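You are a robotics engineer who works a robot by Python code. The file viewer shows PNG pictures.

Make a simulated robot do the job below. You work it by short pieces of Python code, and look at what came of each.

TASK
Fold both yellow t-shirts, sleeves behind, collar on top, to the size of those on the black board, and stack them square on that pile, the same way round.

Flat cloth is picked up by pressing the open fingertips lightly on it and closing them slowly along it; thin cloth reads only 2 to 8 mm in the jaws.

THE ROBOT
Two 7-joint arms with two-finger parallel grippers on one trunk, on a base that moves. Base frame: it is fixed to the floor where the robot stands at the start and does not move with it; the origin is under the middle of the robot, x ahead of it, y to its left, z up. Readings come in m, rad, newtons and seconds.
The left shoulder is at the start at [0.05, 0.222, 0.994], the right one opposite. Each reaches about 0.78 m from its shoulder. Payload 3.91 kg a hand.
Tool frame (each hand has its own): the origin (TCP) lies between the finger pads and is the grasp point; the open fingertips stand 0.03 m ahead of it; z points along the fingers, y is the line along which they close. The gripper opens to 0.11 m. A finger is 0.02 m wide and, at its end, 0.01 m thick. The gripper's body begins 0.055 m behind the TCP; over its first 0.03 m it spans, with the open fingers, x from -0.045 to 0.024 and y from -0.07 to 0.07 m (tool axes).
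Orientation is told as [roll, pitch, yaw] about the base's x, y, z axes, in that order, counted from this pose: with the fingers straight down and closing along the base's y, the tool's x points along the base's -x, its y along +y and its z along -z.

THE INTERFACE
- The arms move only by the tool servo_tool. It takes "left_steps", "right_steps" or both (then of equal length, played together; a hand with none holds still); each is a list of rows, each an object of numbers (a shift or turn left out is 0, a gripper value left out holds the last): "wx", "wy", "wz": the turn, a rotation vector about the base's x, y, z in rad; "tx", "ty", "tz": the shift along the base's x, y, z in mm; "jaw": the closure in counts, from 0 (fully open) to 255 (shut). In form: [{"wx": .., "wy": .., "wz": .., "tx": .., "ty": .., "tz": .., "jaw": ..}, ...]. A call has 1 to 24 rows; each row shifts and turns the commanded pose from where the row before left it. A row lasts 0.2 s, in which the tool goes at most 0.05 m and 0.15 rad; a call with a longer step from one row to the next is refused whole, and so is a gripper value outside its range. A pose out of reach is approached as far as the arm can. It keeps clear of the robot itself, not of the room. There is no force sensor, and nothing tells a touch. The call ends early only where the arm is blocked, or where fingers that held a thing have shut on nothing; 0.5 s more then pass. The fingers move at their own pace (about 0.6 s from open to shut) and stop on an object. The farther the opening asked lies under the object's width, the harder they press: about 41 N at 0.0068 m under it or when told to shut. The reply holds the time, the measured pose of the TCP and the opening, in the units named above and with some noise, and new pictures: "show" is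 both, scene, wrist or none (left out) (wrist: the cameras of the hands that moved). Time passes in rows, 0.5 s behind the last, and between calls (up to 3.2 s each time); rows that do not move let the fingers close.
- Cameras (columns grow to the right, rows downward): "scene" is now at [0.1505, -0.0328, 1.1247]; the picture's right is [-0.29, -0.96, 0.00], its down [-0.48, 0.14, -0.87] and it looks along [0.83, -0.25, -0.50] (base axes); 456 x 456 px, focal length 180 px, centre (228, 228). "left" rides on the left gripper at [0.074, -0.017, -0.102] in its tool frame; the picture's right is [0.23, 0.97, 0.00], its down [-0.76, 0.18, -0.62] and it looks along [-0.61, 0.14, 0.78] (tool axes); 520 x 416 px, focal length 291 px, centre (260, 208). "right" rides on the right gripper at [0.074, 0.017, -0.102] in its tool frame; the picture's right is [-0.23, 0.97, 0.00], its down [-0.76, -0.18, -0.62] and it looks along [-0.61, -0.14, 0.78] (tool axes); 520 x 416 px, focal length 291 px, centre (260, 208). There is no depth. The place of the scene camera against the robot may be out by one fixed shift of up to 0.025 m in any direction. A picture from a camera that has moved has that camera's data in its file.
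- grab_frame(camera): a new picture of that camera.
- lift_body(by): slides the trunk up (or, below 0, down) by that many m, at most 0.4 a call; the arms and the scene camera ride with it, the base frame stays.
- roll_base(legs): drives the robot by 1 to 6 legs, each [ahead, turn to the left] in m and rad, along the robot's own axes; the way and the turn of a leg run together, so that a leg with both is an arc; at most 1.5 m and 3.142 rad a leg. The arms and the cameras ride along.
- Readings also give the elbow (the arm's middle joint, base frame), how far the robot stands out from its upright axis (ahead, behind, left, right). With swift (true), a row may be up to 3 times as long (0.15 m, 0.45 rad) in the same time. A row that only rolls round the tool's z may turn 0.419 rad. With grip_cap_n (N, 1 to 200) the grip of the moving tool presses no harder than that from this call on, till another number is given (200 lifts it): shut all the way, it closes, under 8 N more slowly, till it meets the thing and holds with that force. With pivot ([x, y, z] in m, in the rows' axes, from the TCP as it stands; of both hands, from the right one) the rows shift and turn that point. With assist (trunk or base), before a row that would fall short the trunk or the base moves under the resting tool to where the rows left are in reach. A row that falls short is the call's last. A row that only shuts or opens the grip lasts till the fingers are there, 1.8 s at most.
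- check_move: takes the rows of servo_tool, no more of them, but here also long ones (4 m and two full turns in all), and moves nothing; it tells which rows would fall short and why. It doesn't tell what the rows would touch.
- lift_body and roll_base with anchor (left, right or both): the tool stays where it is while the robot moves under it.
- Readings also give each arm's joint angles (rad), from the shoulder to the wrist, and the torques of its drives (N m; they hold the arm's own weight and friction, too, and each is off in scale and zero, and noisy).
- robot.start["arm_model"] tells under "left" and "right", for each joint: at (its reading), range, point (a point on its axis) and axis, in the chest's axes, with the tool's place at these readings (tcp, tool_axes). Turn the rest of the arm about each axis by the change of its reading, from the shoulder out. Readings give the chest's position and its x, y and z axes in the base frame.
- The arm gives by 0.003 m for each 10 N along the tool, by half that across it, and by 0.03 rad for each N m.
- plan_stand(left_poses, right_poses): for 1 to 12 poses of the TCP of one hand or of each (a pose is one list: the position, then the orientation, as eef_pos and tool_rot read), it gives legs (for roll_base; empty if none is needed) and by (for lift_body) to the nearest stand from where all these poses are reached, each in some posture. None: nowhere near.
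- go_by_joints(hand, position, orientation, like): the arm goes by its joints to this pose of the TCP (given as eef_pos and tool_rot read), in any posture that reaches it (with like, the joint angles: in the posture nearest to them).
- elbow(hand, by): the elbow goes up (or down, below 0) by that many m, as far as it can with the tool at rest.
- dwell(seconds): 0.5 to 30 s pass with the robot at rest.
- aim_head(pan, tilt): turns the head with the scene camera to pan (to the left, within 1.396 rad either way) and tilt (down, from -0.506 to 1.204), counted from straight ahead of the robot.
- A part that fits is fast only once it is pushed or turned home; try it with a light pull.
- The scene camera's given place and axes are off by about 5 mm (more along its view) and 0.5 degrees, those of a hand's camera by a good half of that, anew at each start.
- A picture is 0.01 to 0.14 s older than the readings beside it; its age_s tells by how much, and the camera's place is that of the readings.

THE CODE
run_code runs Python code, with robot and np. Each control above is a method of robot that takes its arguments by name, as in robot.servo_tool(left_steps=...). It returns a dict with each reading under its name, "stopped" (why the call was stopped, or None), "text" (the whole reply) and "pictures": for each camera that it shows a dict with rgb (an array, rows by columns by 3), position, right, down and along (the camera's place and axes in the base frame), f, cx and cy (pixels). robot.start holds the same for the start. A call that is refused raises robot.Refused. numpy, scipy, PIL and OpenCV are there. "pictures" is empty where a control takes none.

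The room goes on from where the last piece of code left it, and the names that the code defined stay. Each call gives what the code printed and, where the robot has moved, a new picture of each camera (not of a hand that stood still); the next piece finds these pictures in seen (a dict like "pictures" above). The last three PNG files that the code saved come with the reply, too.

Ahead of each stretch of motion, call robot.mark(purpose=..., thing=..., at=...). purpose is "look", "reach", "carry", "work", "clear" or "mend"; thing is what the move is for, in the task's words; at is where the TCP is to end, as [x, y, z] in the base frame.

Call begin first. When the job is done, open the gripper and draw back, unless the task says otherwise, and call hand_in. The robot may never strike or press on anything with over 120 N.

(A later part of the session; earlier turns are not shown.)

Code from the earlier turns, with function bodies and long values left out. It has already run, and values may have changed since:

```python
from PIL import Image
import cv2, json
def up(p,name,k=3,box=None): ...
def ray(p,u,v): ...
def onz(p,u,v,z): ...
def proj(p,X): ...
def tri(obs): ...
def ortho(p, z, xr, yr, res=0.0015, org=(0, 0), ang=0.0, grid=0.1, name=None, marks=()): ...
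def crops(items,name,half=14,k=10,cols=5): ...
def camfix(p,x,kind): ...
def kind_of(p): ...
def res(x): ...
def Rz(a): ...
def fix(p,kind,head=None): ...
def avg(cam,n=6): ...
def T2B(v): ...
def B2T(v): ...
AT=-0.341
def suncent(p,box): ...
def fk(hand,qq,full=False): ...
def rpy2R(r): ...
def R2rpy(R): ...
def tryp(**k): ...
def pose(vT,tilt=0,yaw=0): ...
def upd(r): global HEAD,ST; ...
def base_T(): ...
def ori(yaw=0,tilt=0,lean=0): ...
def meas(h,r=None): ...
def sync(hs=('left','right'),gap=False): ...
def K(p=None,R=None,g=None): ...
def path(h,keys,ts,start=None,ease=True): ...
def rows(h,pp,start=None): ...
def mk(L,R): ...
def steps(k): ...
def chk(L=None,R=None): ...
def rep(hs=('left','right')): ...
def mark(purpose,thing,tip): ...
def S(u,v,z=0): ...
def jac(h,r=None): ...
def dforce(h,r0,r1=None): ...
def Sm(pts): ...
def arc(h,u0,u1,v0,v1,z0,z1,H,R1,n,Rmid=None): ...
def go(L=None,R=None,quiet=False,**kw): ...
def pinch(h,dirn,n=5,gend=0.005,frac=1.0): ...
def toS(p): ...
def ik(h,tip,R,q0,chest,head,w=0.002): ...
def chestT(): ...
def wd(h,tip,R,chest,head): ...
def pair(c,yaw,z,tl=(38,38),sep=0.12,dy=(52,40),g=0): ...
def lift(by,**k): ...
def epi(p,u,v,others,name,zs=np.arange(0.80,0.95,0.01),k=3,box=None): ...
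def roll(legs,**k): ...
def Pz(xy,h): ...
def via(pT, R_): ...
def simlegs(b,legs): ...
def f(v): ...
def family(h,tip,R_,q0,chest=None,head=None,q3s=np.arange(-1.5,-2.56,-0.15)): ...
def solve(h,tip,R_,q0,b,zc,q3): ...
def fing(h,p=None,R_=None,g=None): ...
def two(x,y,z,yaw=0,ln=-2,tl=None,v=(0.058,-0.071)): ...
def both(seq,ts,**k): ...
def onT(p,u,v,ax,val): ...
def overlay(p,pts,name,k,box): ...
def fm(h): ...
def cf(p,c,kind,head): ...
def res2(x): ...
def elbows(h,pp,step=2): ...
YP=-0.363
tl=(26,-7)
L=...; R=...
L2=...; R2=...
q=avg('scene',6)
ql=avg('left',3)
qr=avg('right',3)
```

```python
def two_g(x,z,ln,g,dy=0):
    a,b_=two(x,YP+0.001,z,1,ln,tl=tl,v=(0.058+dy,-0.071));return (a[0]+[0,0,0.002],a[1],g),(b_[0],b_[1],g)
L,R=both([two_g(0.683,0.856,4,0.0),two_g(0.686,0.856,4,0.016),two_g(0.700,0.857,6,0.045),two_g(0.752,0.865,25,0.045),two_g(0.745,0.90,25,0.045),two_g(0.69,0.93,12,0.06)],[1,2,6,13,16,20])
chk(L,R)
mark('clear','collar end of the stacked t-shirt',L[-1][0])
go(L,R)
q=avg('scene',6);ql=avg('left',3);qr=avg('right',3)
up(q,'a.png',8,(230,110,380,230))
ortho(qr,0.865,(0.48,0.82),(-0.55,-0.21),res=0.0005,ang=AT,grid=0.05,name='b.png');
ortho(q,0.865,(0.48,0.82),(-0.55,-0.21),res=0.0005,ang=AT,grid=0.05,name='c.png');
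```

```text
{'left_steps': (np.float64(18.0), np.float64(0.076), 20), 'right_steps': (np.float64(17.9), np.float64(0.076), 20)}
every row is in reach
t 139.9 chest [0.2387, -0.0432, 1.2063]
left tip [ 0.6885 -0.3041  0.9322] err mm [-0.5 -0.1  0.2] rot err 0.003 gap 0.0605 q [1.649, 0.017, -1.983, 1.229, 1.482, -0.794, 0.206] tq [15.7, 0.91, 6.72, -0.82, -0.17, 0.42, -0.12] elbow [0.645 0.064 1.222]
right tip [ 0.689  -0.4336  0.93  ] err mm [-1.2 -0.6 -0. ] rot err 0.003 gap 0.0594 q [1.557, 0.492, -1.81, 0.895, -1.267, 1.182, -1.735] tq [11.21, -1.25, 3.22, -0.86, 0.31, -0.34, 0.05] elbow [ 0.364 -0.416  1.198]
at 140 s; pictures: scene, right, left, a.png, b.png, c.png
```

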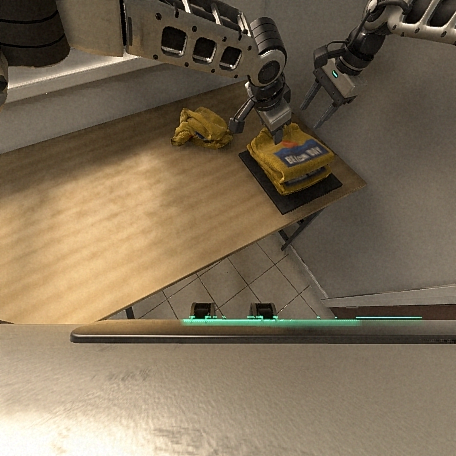

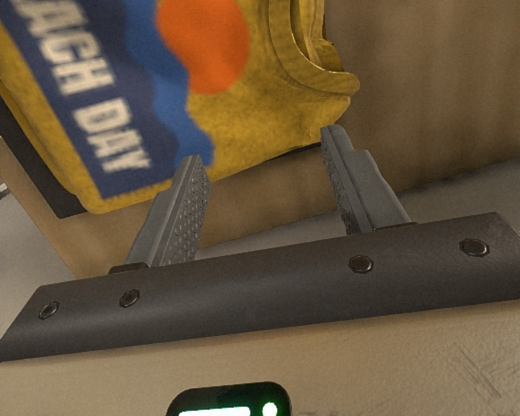

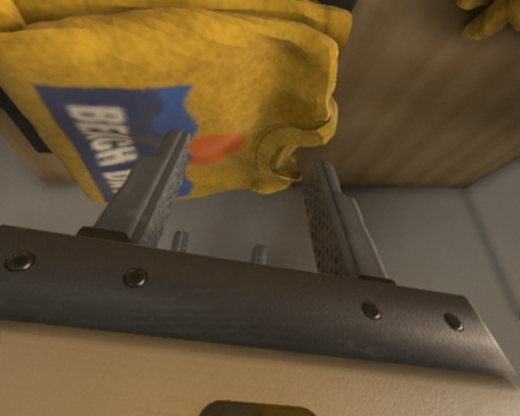

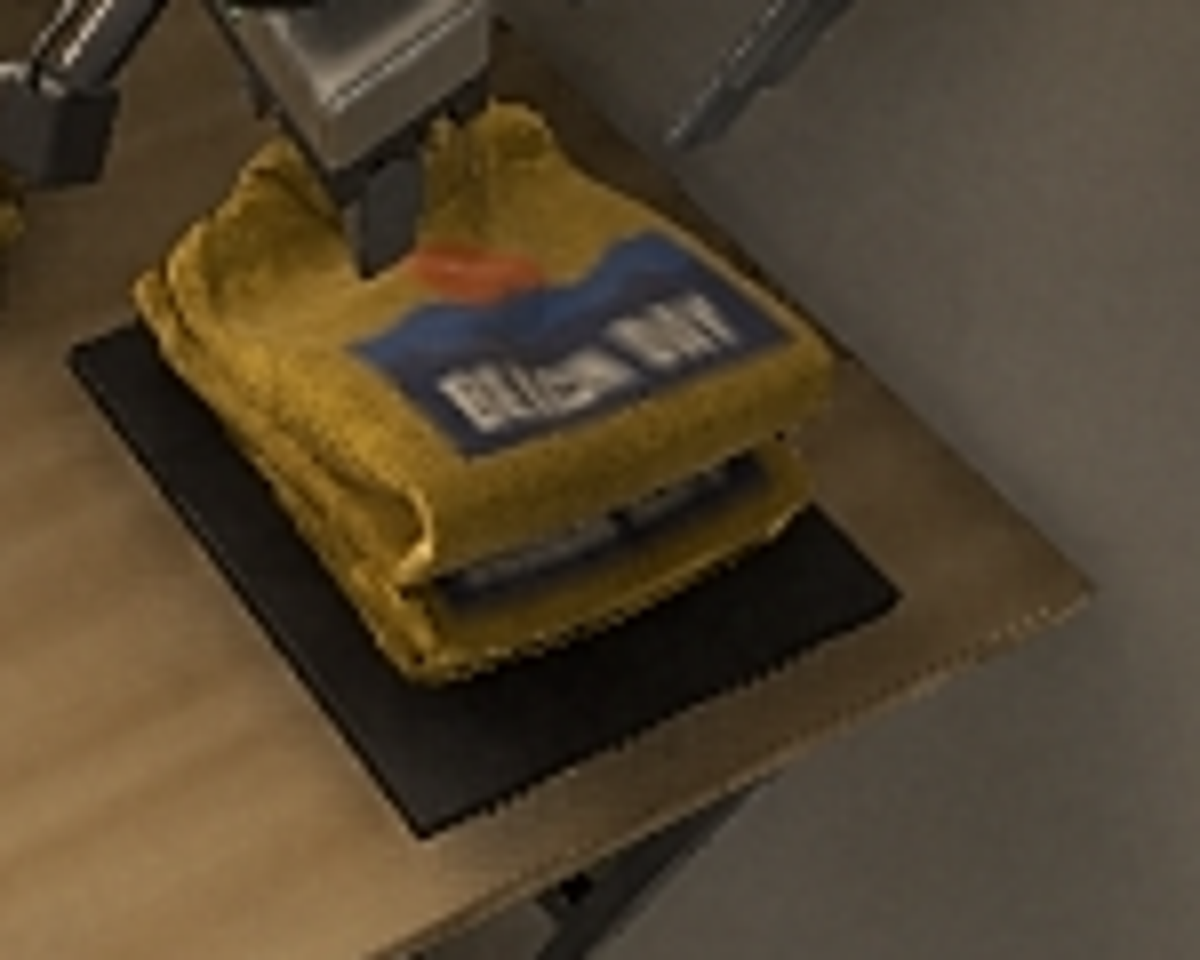

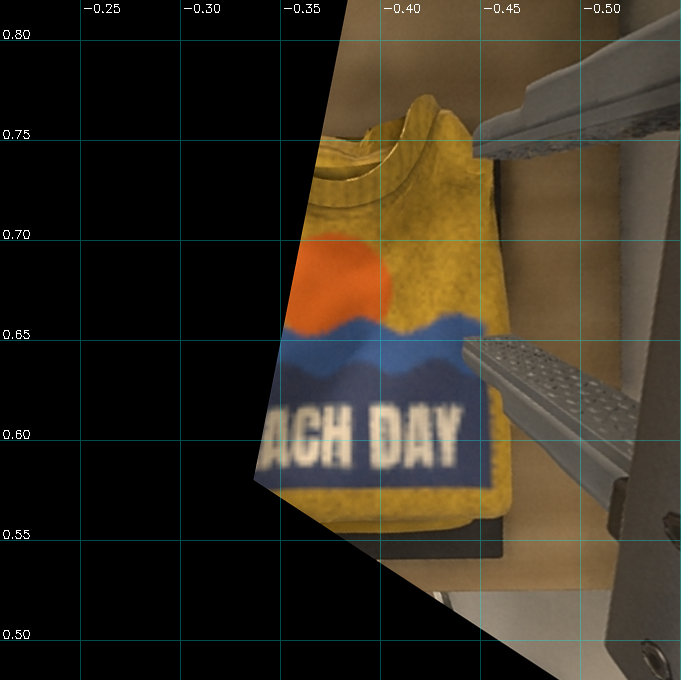

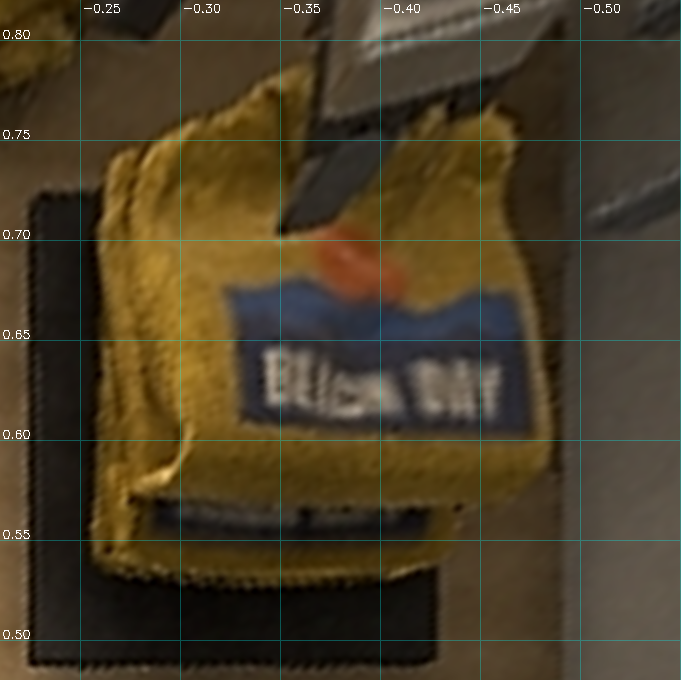

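```python
qB=q
mark('mend','stack, drawn back to its place',(0.605,YP,0.863))
L,R=both([two_g(0.645,0.905,5,0.05),two_g(0.632,0.862,4,0.05)],[4,8])
L1,R1=both([two_g(0.632,0.862,4,0.05)],[1])
chk(L,R);elbows('right',R,4)
go(L,R)
L,R=both([two_g(0.614,0.862,4,0.05)],[4])
go(L,R)
q=avg('scene',6);ql=avg('left',3);qr=avg('right',3)
up(q,'a.png',8,(230,110,380,230))
ortho(q,0.843,(0.48,0.82),(-0.55,-0.21),res=0.0005,ang=AT,grid=0.05,name='c.png');
ortho(qB,0.843,(0.48,0.82),(-0.55,-0.21),res=0.0005,ang=AT,grid=0.05,name='b.png');
```

```text
{'left_steps': (np.float64(14.4), np.float64(0.039), 8), 'right_steps': (np.float64(14.3), np.float64(0.039), 8)}
every row is in reach
right [(0.0, -0.427, -0.46, 1.0), (0.0, -0.426, -0.46, 0.99)]
t 142.0 chest [0.2386, -0.0431, 1.2063]
left tip [ 0.6303 -0.3043  0.8645] err mm [-0.7 -0.3  0.5] rot err 0.002 gap 0.0498 q [1.518, -0.024, -2.018, 1.237, 1.452, -0.705, 0.3] tq [14.52, 0.17, 6.29, 0.38, -0.06, 0.29, -0.07] elbow [0.638 0.053 1.182]
right tip [ 0.6314 -0.4337  0.8622] err mm [-0.9 -0.7  0.2] rot err 0.005 gap 0.0493 q [1.47, 0.56, -1.869, 0.998, -1.309, 1.171, -1.691] tq [10.73, -0.92, 2.86, -0.51, 0.18, -0.18, 0.08] elbow [ 0.346 -0.428  1.174]
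t 143.2 chest [0.2386, -0.0432, 1.2062]
left tip [ 0.6128 -0.3038  0.8643] err mm [-0.2  0.2  0.3] rot err 0.003 gap 0.0498 q [1.527, -0.035, -2.026, 1.29, 1.403, -0.71, 0.389] tq [15.27, -0.71, 6.63, -0.1, -0.02, 0.3, -0.12] elbow [0.636 0.051 1.185]
right tip [ 0.6136 -0.4333  0.8619] err mm [-0.7 -0.3 -0.1] rot err 0.004 gap 0.0493 q [1.484, 0.632, -1.881, 1.114, -1.333, 1.148, -1.648] tq [10.63, -0.23, 3.14, -0.4, 0.14, -0.05, 0.07] elbow [ 0.328 -0.439  1.178]
at 144 s; pictures: scene, right, left, a.png, c.png, b.png
```

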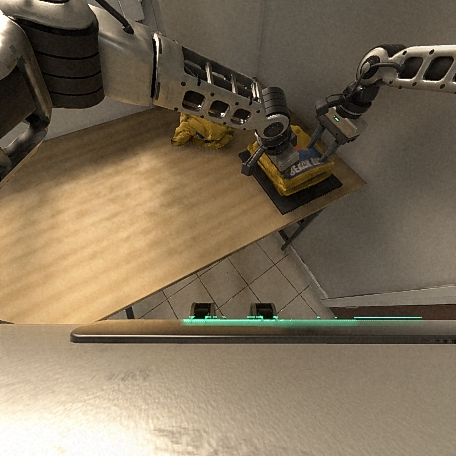

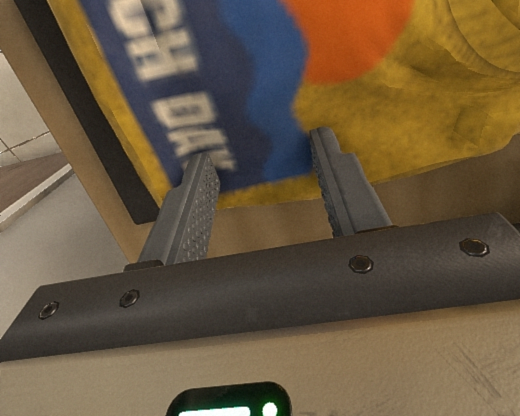

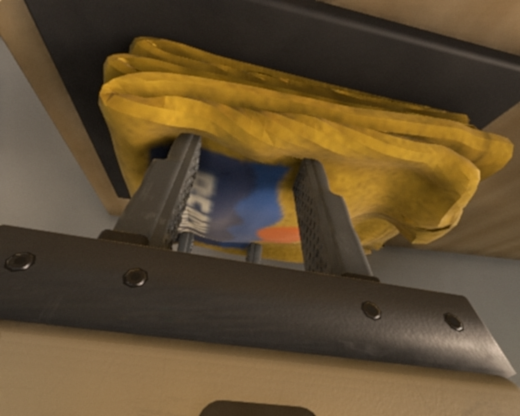

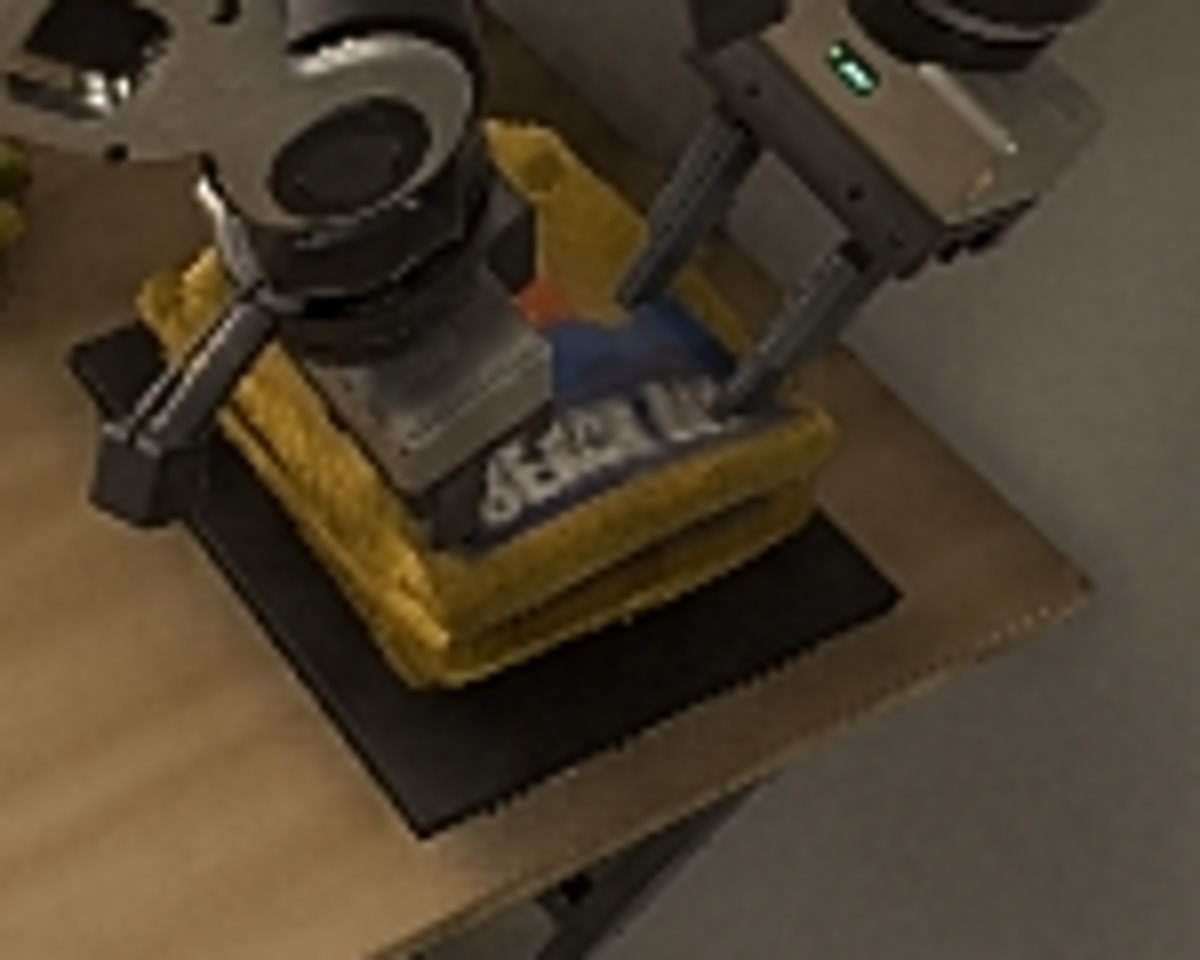

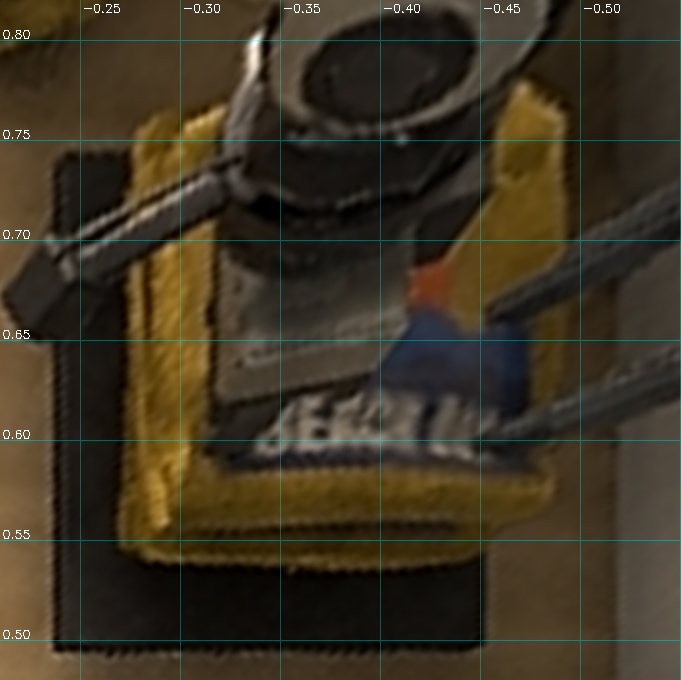

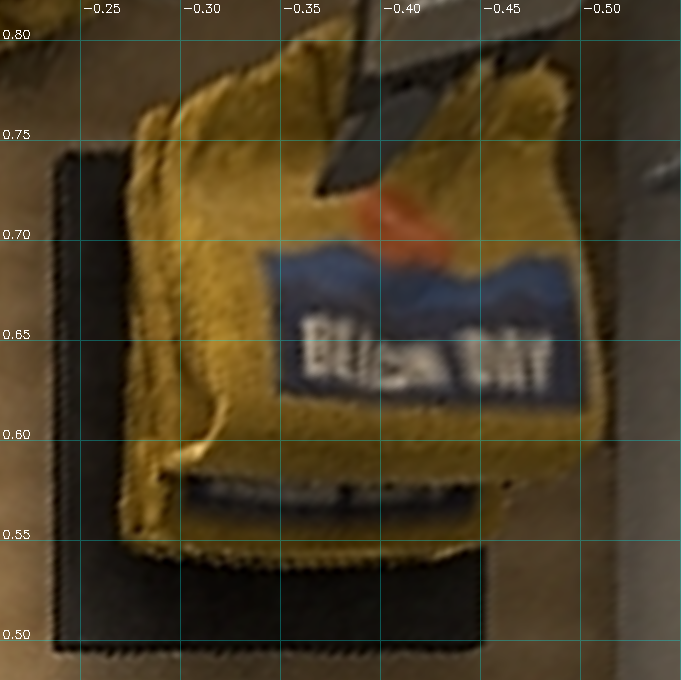

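```python
L,R=both([two_g(0.614,0.848,2,0.05)],[3])
go(L,R)
```

```text
t 148.6 chest [0.2385, -0.0429, 1.2063]
left tip [ 0.6128 -0.3042  0.8509] err mm [-0.2 -0.2  0.9] rot err 0.003 gap 0.0498 q [1.482, -0.033, -2.016, 1.244, 1.435, -0.693, 0.328] tq [13.63, -0.28, 5.85, 0.52, 0.13, -0.04, -0.11] elbow [0.635 0.051 1.171]
right tip [ 0.6138 -0.433   0.8486] err mm [-0.4  0.   0.6] rot err 0.005 gap 0.0493 q [1.454, 0.586, -1.885, 1.042, -1.326, 1.169, -1.669] tq [9.88, 0.64, 2.32, -0.5, -0.01, -0.13, 0.04] elbow [ 0.339 -0.432  1.17 ]
at 149 s; pictures: scene, right, left
```

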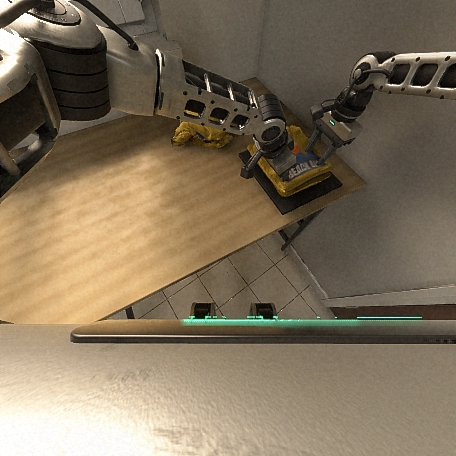

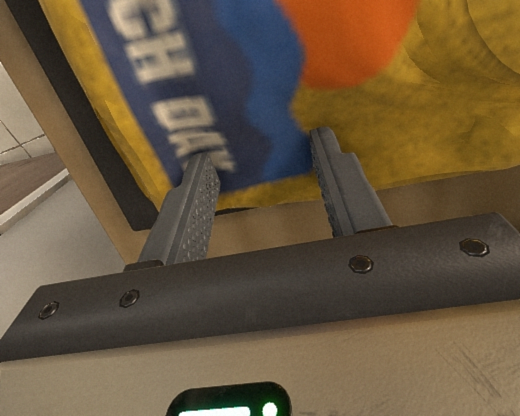

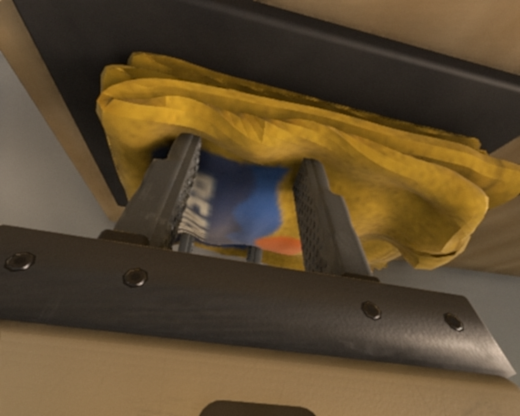

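```python
L,R=both([two_g(0.598,0.847,2,0.05),two_g(0.598,0.847,2,0.05),two_g(0.599,0.90,2,0.05),two_g(0.62,0.95,4,0.05)],[4,5,9,12])
mark('mend','stack, drawn back to its place',L[-1][0])
go(L,R)
q=avg('scene',6);ql=avg('left',3);qr=avg('right',3)
up(q,'a.png',8,(230,110,380,230))
ortho(q,0.843,(0.48,0.82),(-0.55,-0.21),res=0.0005,ang=AT,grid=0.05,name='c.png');
ortho(qr,0.868,(0.48,0.82),(-0.55,-0.21),res=0.0005,ang=AT,grid=0.05,name='b.png');
```

```text
t 151.4 chest [0.2387, -0.0432, 1.206]
left tip [ 0.6187 -0.3038  0.9522] err mm [-0.3  0.2  0.2] rot err 0.004 gap 0.0498 q [1.695, 0.024, -1.927, 1.388, 1.541, -0.831, 0.337] tq [15.32, 0.91, 6.84, -0.53, -0.16, 0.49, -0.08] elbow [0.644 0.065 1.236]
right tip [ 0.6199 -0.433   0.9501] err mm [-0.4  0.   0.1] rot err 0.004 gap 0.0496 q [1.658, 0.658, -1.869, 1.175, -1.281, 1.307, -1.616] tq [11.0, -1.69, 3.27, -0.9, 0.31, -0.04, 0.01] elbow [ 0.323 -0.443  1.222]
at 151 s; pictures: scene, right, left, a.png, c.png, b.png
```

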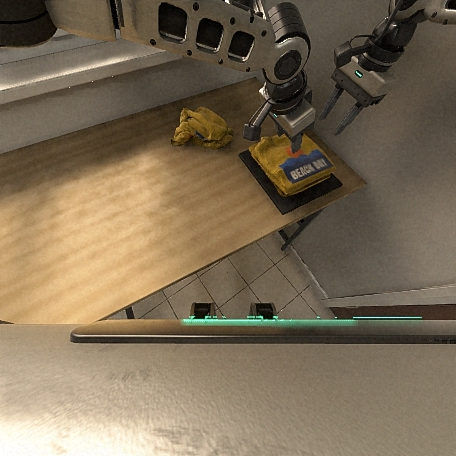

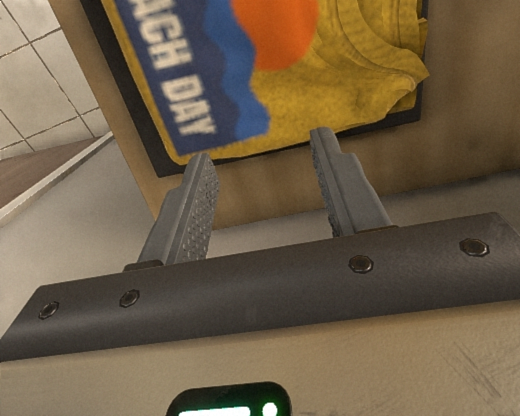

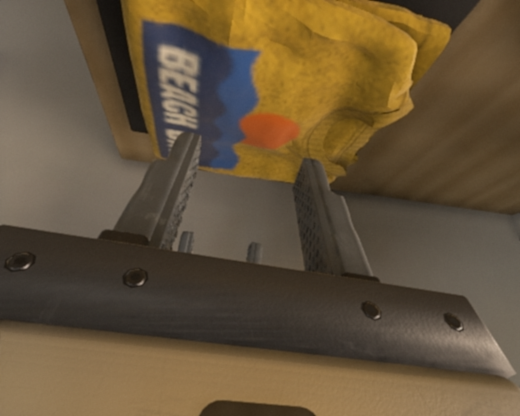

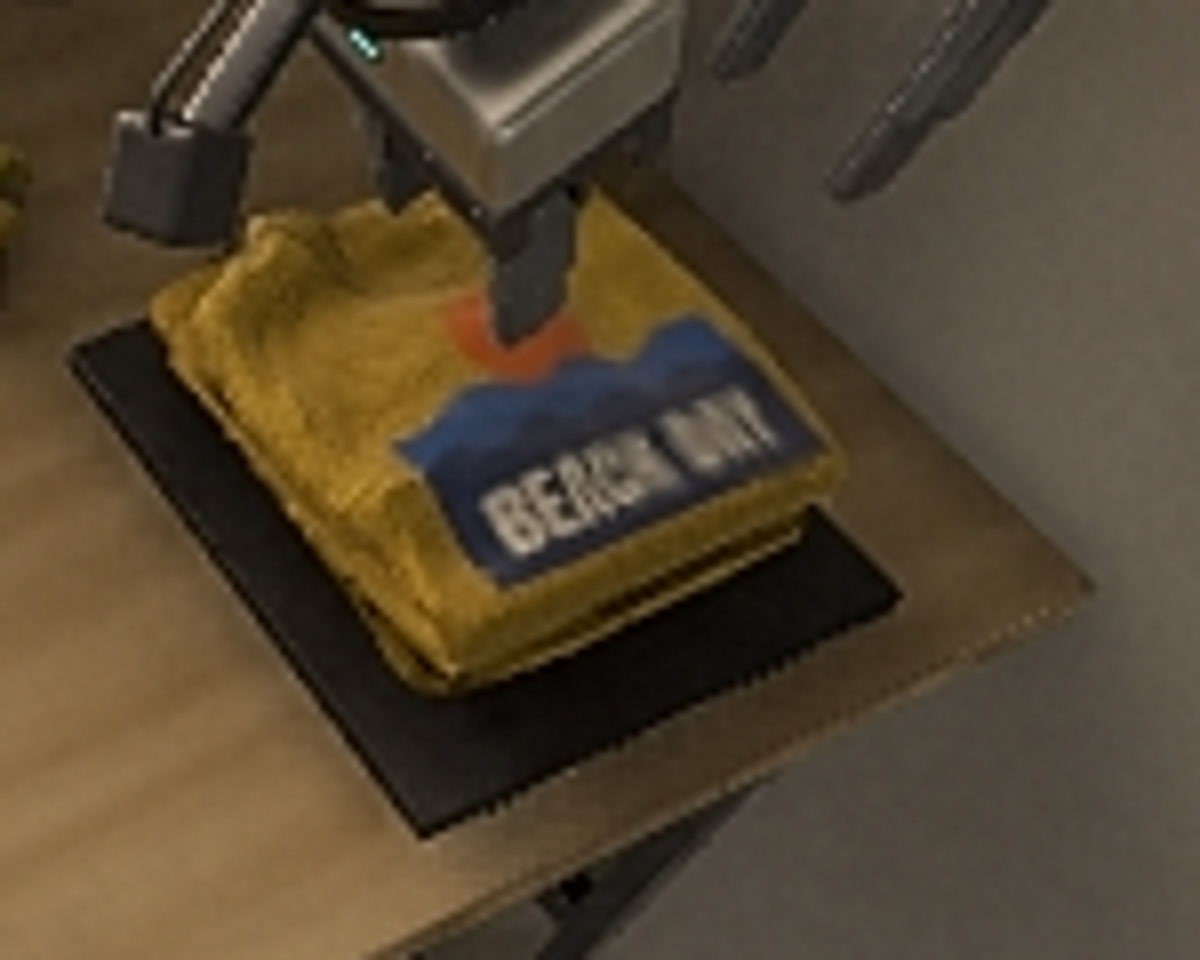

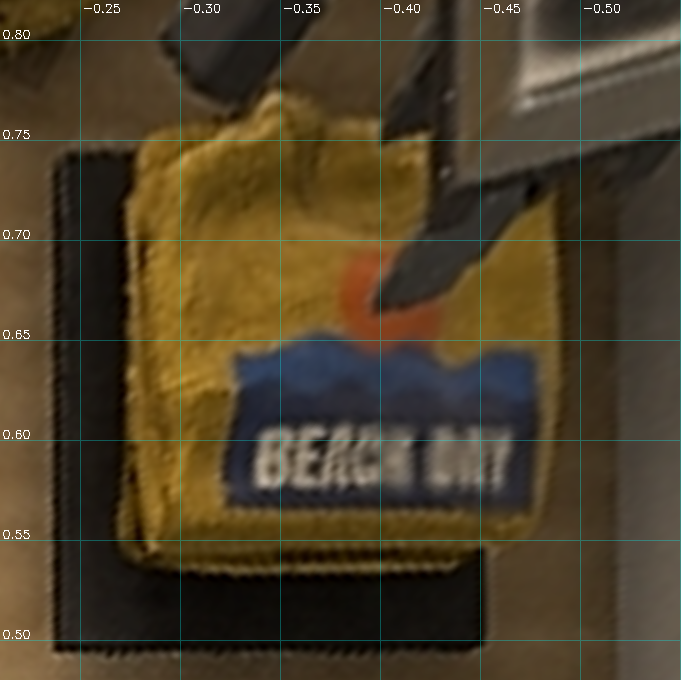

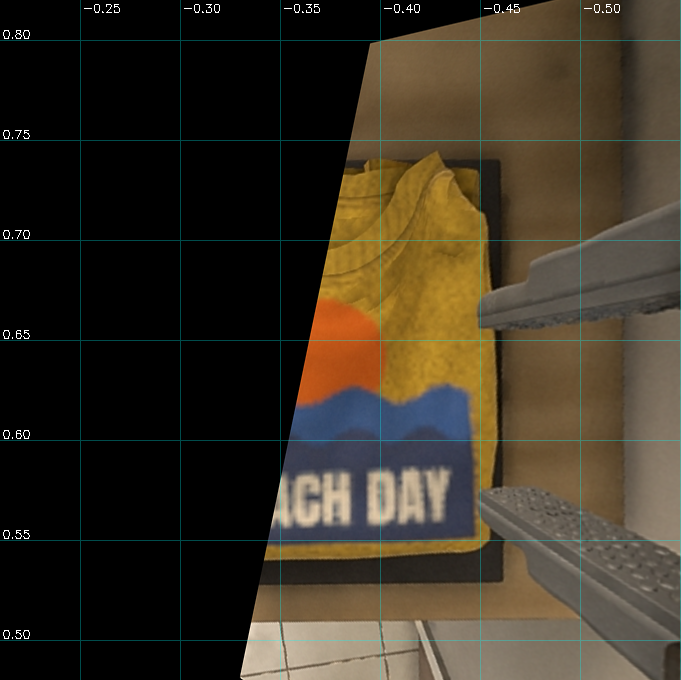

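```python
L=path('left',[K((0.70,-0.17,0.99),ori(-60,26,2),0.05),K((0.82,-0.05,0.96),ori(-25,22),0.05)],[6,14])
R=path('right',[K((0.66,-0.39,0.99),ori(-65,5),0.05),K((0.76,-0.28,0.97),ori(-10,28),0.05)],[5,14])
chk(L,R);elbows('right',R,2)
mark('reach','crumpled yellow t-shirt',(0.90,-0.07,0.84))
go(L,R)
q=avg('scene',6);ql=avg('left',4);qr=avg('right',4)
up(ql,'a.png',2.6);up(qr,'b.png',2.6)
```

```text
{'left_steps': (np.float64(31.1), np.float64(0.1), 14), 'right_steps': (np.float64(19.4), np.float64(0.141), 14)}
every row is in reach
right [(0.0, -0.434, -0.435, 1.18), (0.0, -0.417, -0.394, 1.18), (0.0, -0.406, -0.357, 1.22), (0.0, -0.399, -0.322, 1.28), (0.0, -0.391, -0.293, 1.32), (0.0, -0.383, -0.272, 1.33), (0.0, -0.377, -0.262, 1.32)]
t 154.9 chest [0.2386, -0.0432, 1.2067]
left tip [ 0.8199 -0.0498  0.9602] err mm [-0.1  0.2  0.2] rot err 0.0 gap 0.0498 q [1.857, 0.639, -2.115, 1.649, 1.414, -0.993, 1.124] tq [14.2, -0.56, 7.19, -1.09, -0.14, 0.18, -0.16] elbow [0.677 0.246 1.267]
right tip [ 0.7591 -0.2801  0.9696] err mm [-0.9 -0.1 -0.4] rot err 0.003 gap 0.0496 q [1.682, 0.309, -1.894, 1.33, -1.758, 0.958, -2.309] tq [10.52, -0.74, 3.9, -0.72, -0.19, -0.57, 0.14] elbow [ 0.403 -0.379  1.232]
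at 155 s; pictures: scene, right, left, a.png, b.png
```

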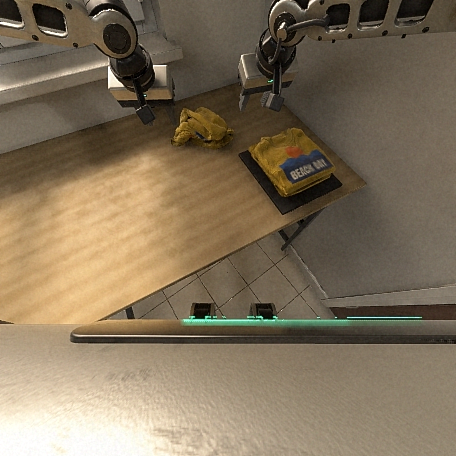

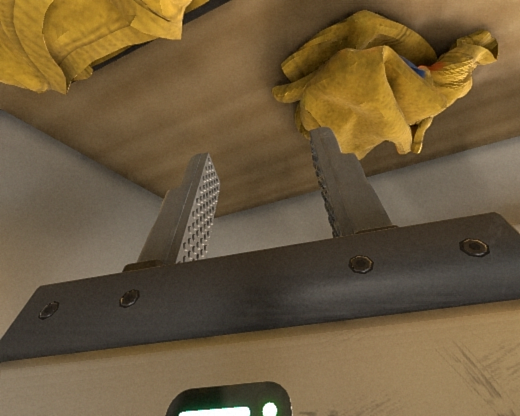

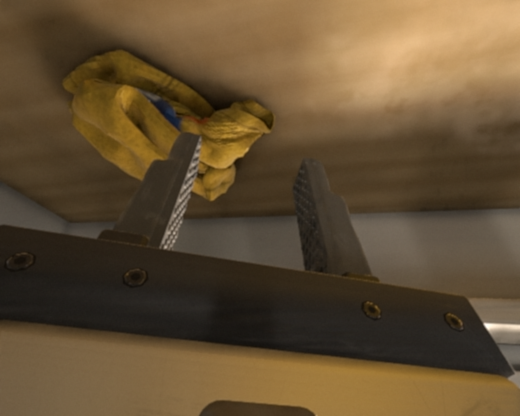

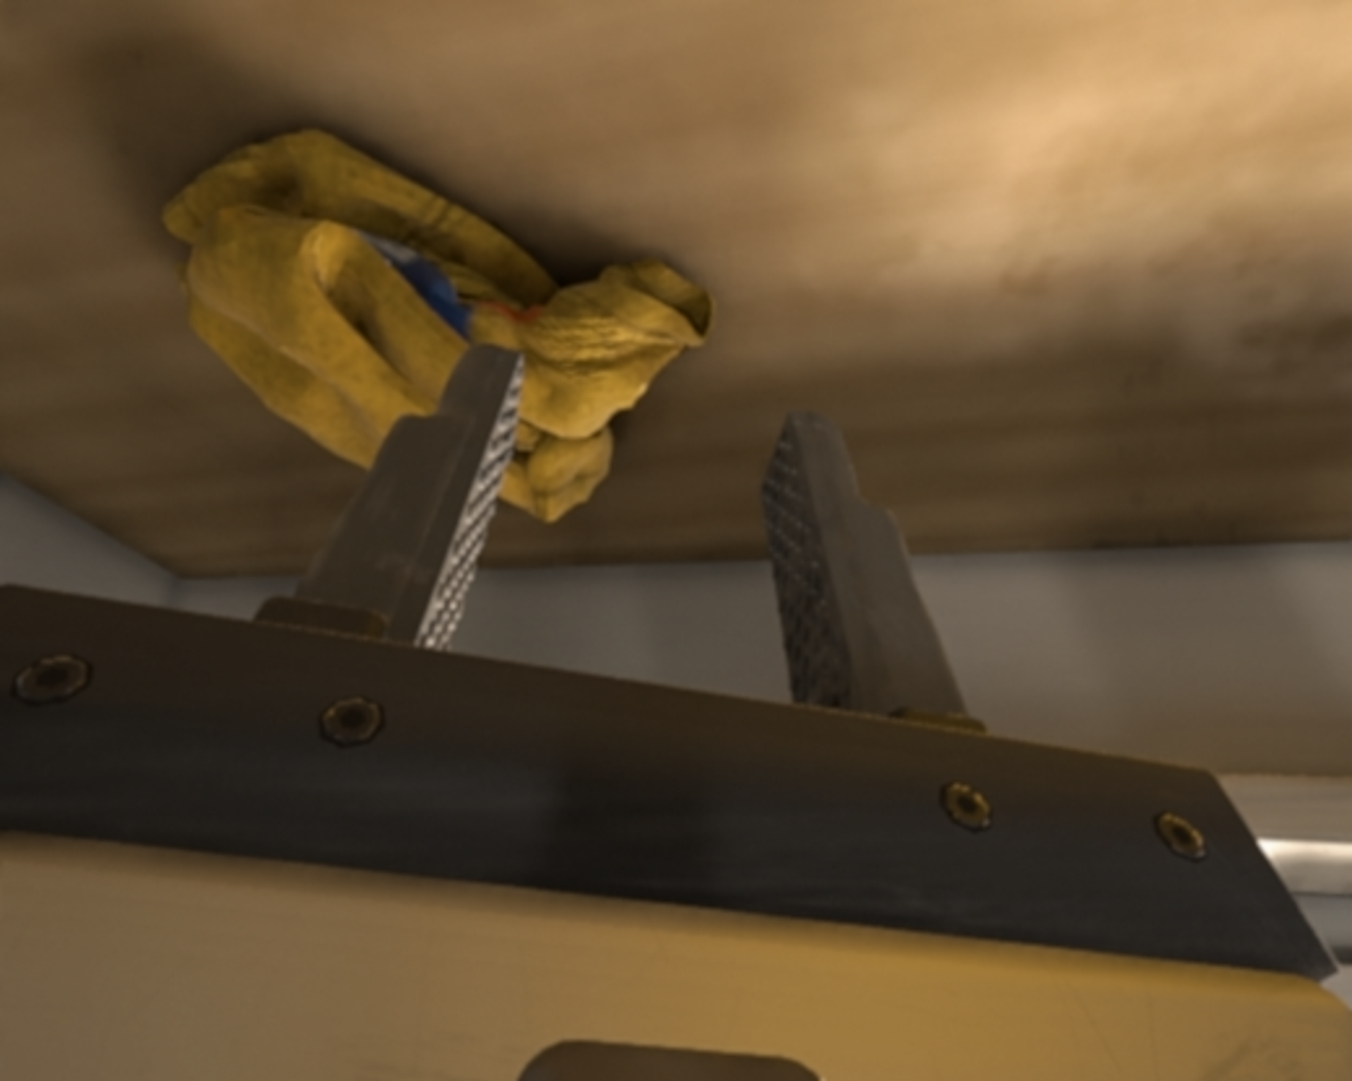

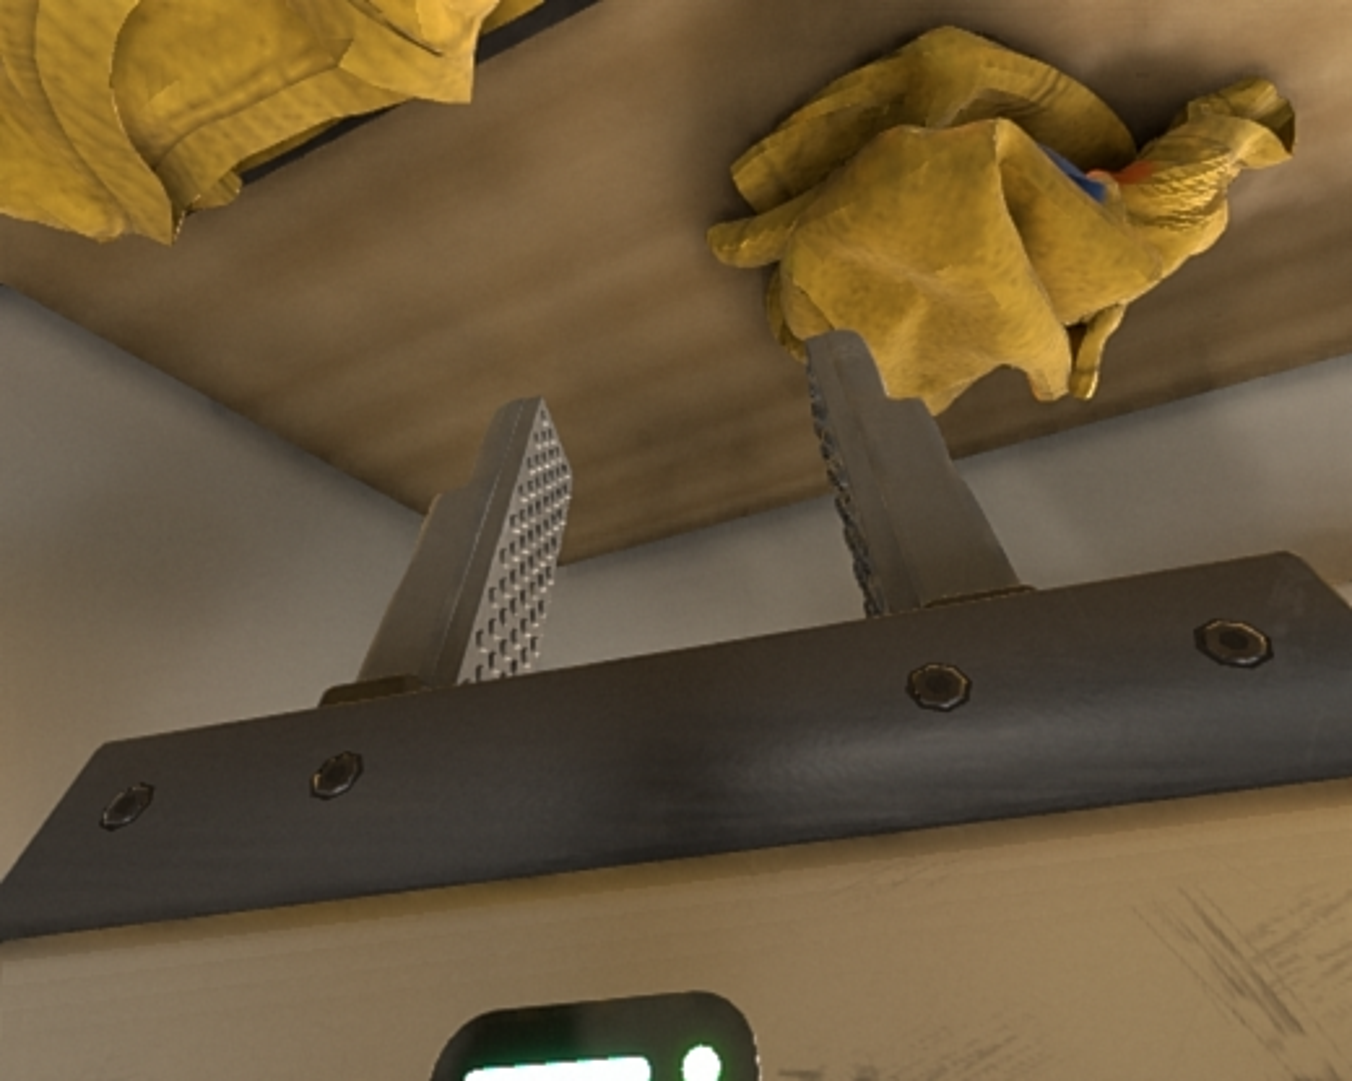

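```python
def enh(p,name,k,box,rot=False,gain=None):
    im=np.asarray(p['rgb'],float)[box[1]:box[3],box[0]:box[2]]
    im=np.clip(im*(gain or 235/np.percentile(im[...,0],99.5)),0,255).astype(np.uint8)
    im=cv2.resize(im,None,fx=k,fy=k,interpolation=cv2.INTER_LANCZOS4)
    bl=cv2.GaussianBlur(im,(0,0),k*1.5);im=cv2.addWeighted(im,1.7,bl,-0.7,0)
    Image.fromarray(im[::-1,::-1] if rot else im).save(name)
qr=avg('right',10);ql=avg('left',10)
enh(qr,'a.png',6,(265,0,510,165));enh(ql,'b.png',6,(50,40,290,210))
for o in ([(qr,497,59),(ql,271,131)],[(qr,487,31),(ql,255,100)],[(qr,440,66),(ql,201,121)],[(qr,384,46),(ql,125,85)],[(qr,419,153),(ql,212,200)],[(qr,363,10),(ql,120,50)]):
    X,e=tri(o);print(B2T(X),np.round(e,4))
```

```text
[ 0.9351 -0.0694  0.8186] [0.001 0.001]
[ 0.9043 -0.0814  0.8055] [0.0004 0.0004]
[ 0.8975 -0.1332  0.834 ] [0.0006 0.0006]
[ 0.8461 -0.185   0.8361] [0. 0.]
[ 0.9948 -0.1525  0.8669] [0.0002 0.0002]
[ 0.8324 -0.1933  0.8021] [0.0004 0.0004]
at 155 s; pictures: a.png, b.png
```

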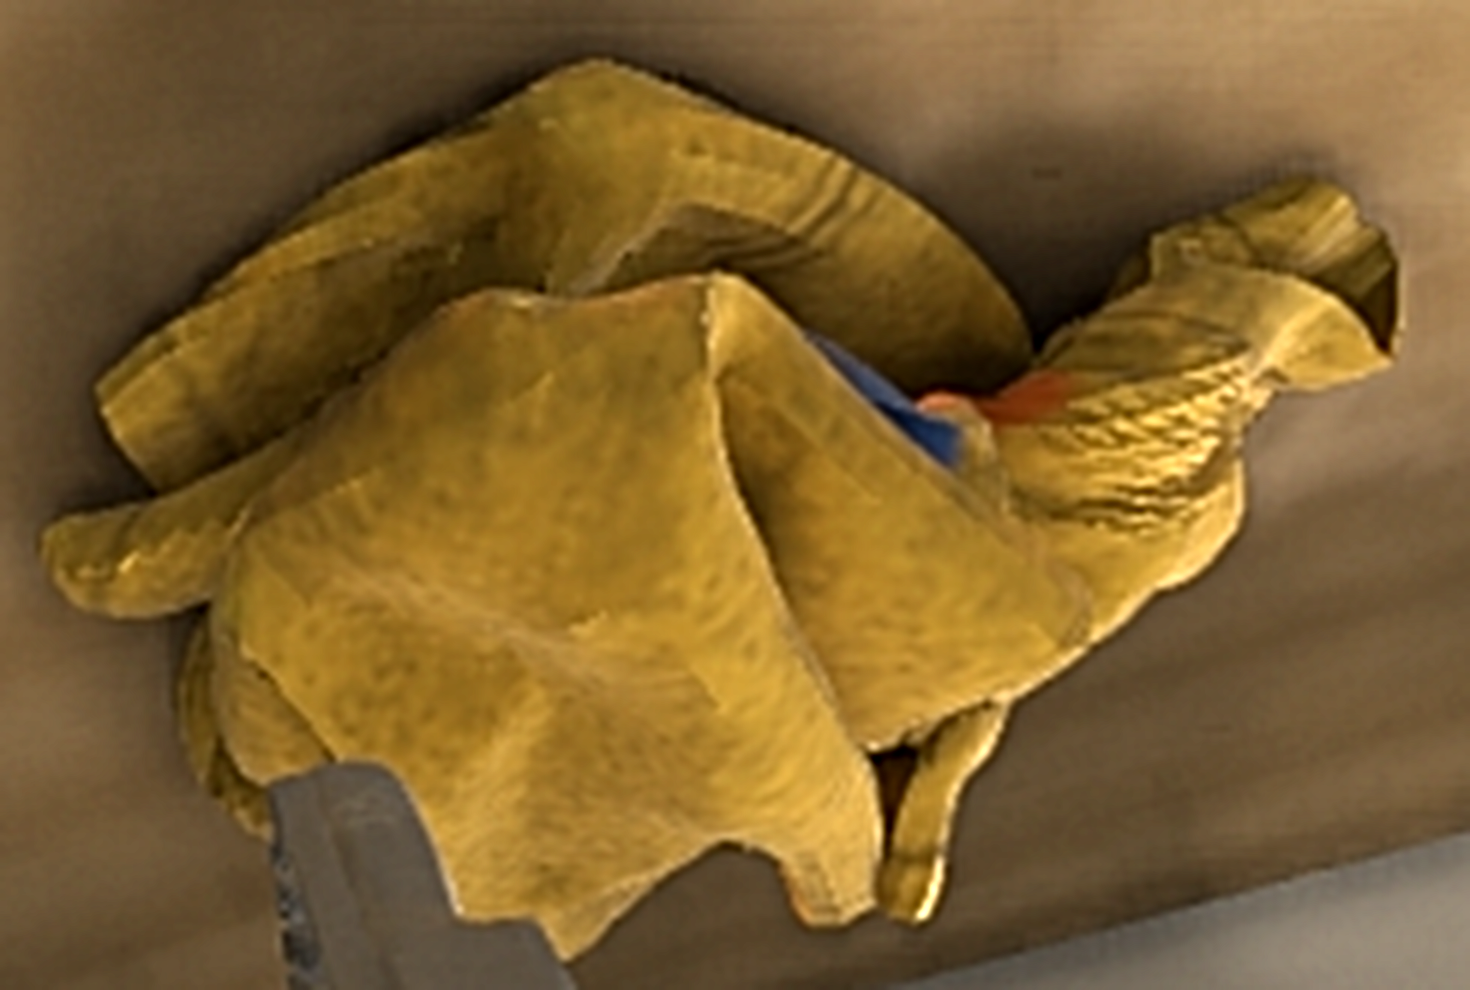

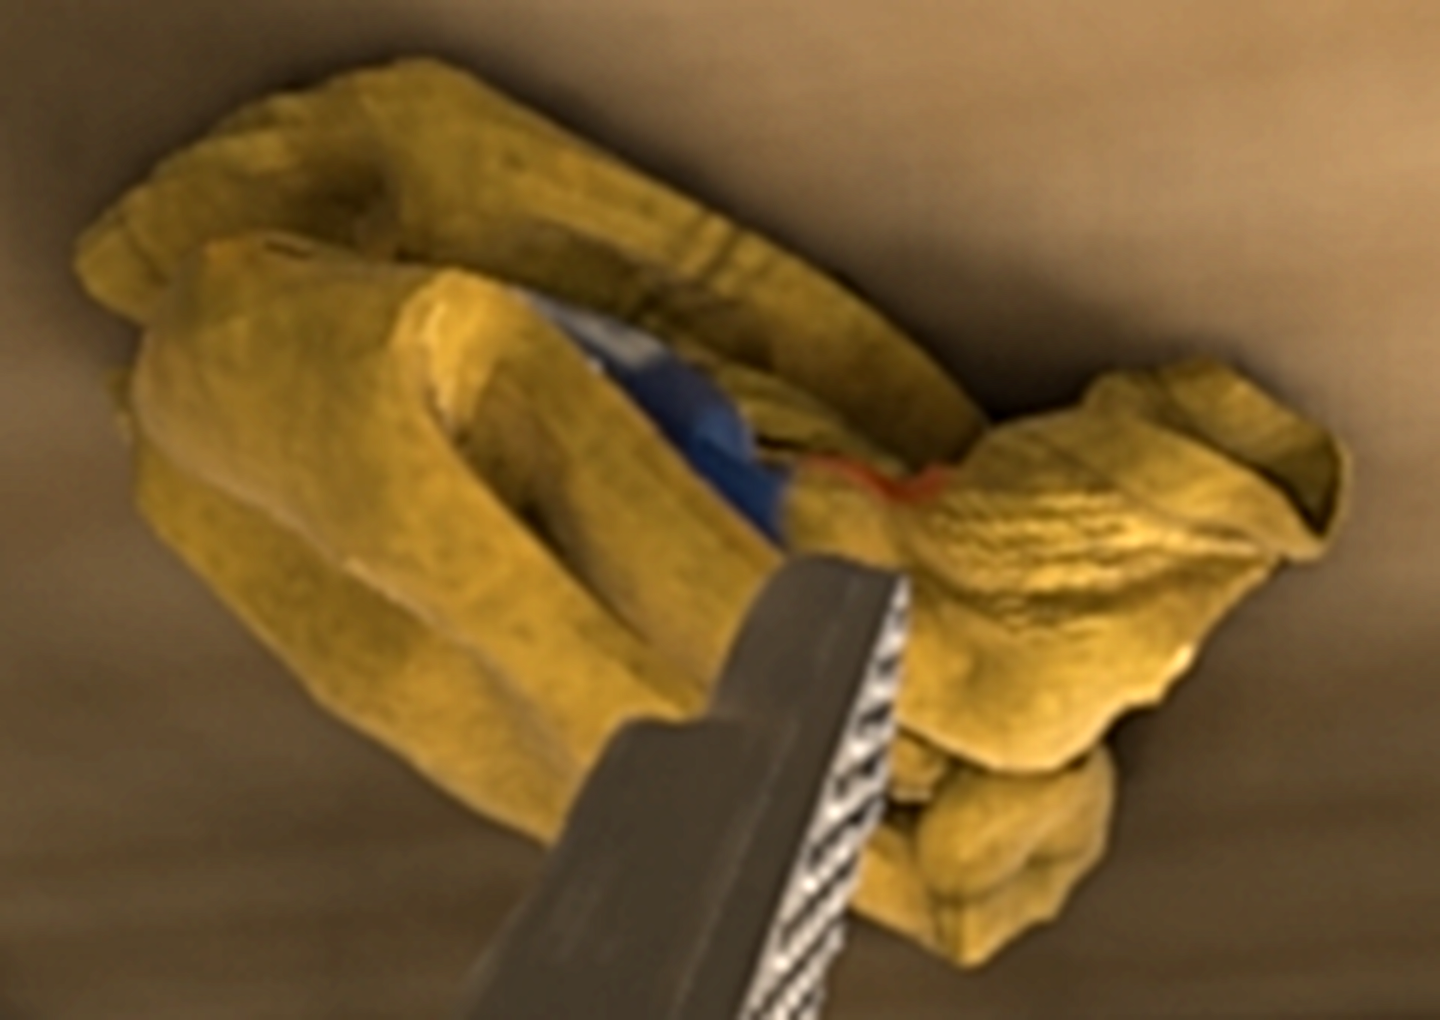

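```python
for nm,o in (('seam outer',[(qr,407,26.5),(ql,171,76.5)]),('seam mid',[(qr,399,36),(ql,163,86)]),('cuff',[(qr,281,66),(ql,63,82)]),('neck end',[(qr,437,56),(ql,213,108)])):
    X,e=tri(o);print(nm,B2T(X),np.round(e,4))
ortho(ql,0.812,(0.78,1.05),(-0.32,-0.02),res=0.0003,ang=AT,grid=0.02,name='a.png');
ortho(qr,0.812,(0.78,1.05),(-0.32,-0.02),res=0.0003,ang=AT,grid=0.02,name='b.png');
```

```text
seam outer [ 0.8637 -0.1565  0.8056] [0.0003 0.0003]
seam mid [ 0.8667 -0.1652  0.8119] [0.0016 0.0016]
cuff [ 0.8522 -0.2756  0.8039] [0.0001 0.0001]
neck end [ 0.9047 -0.1271  0.8114] [0.0018 0.0018]
at 155 s; pictures: a.png, b.png
```

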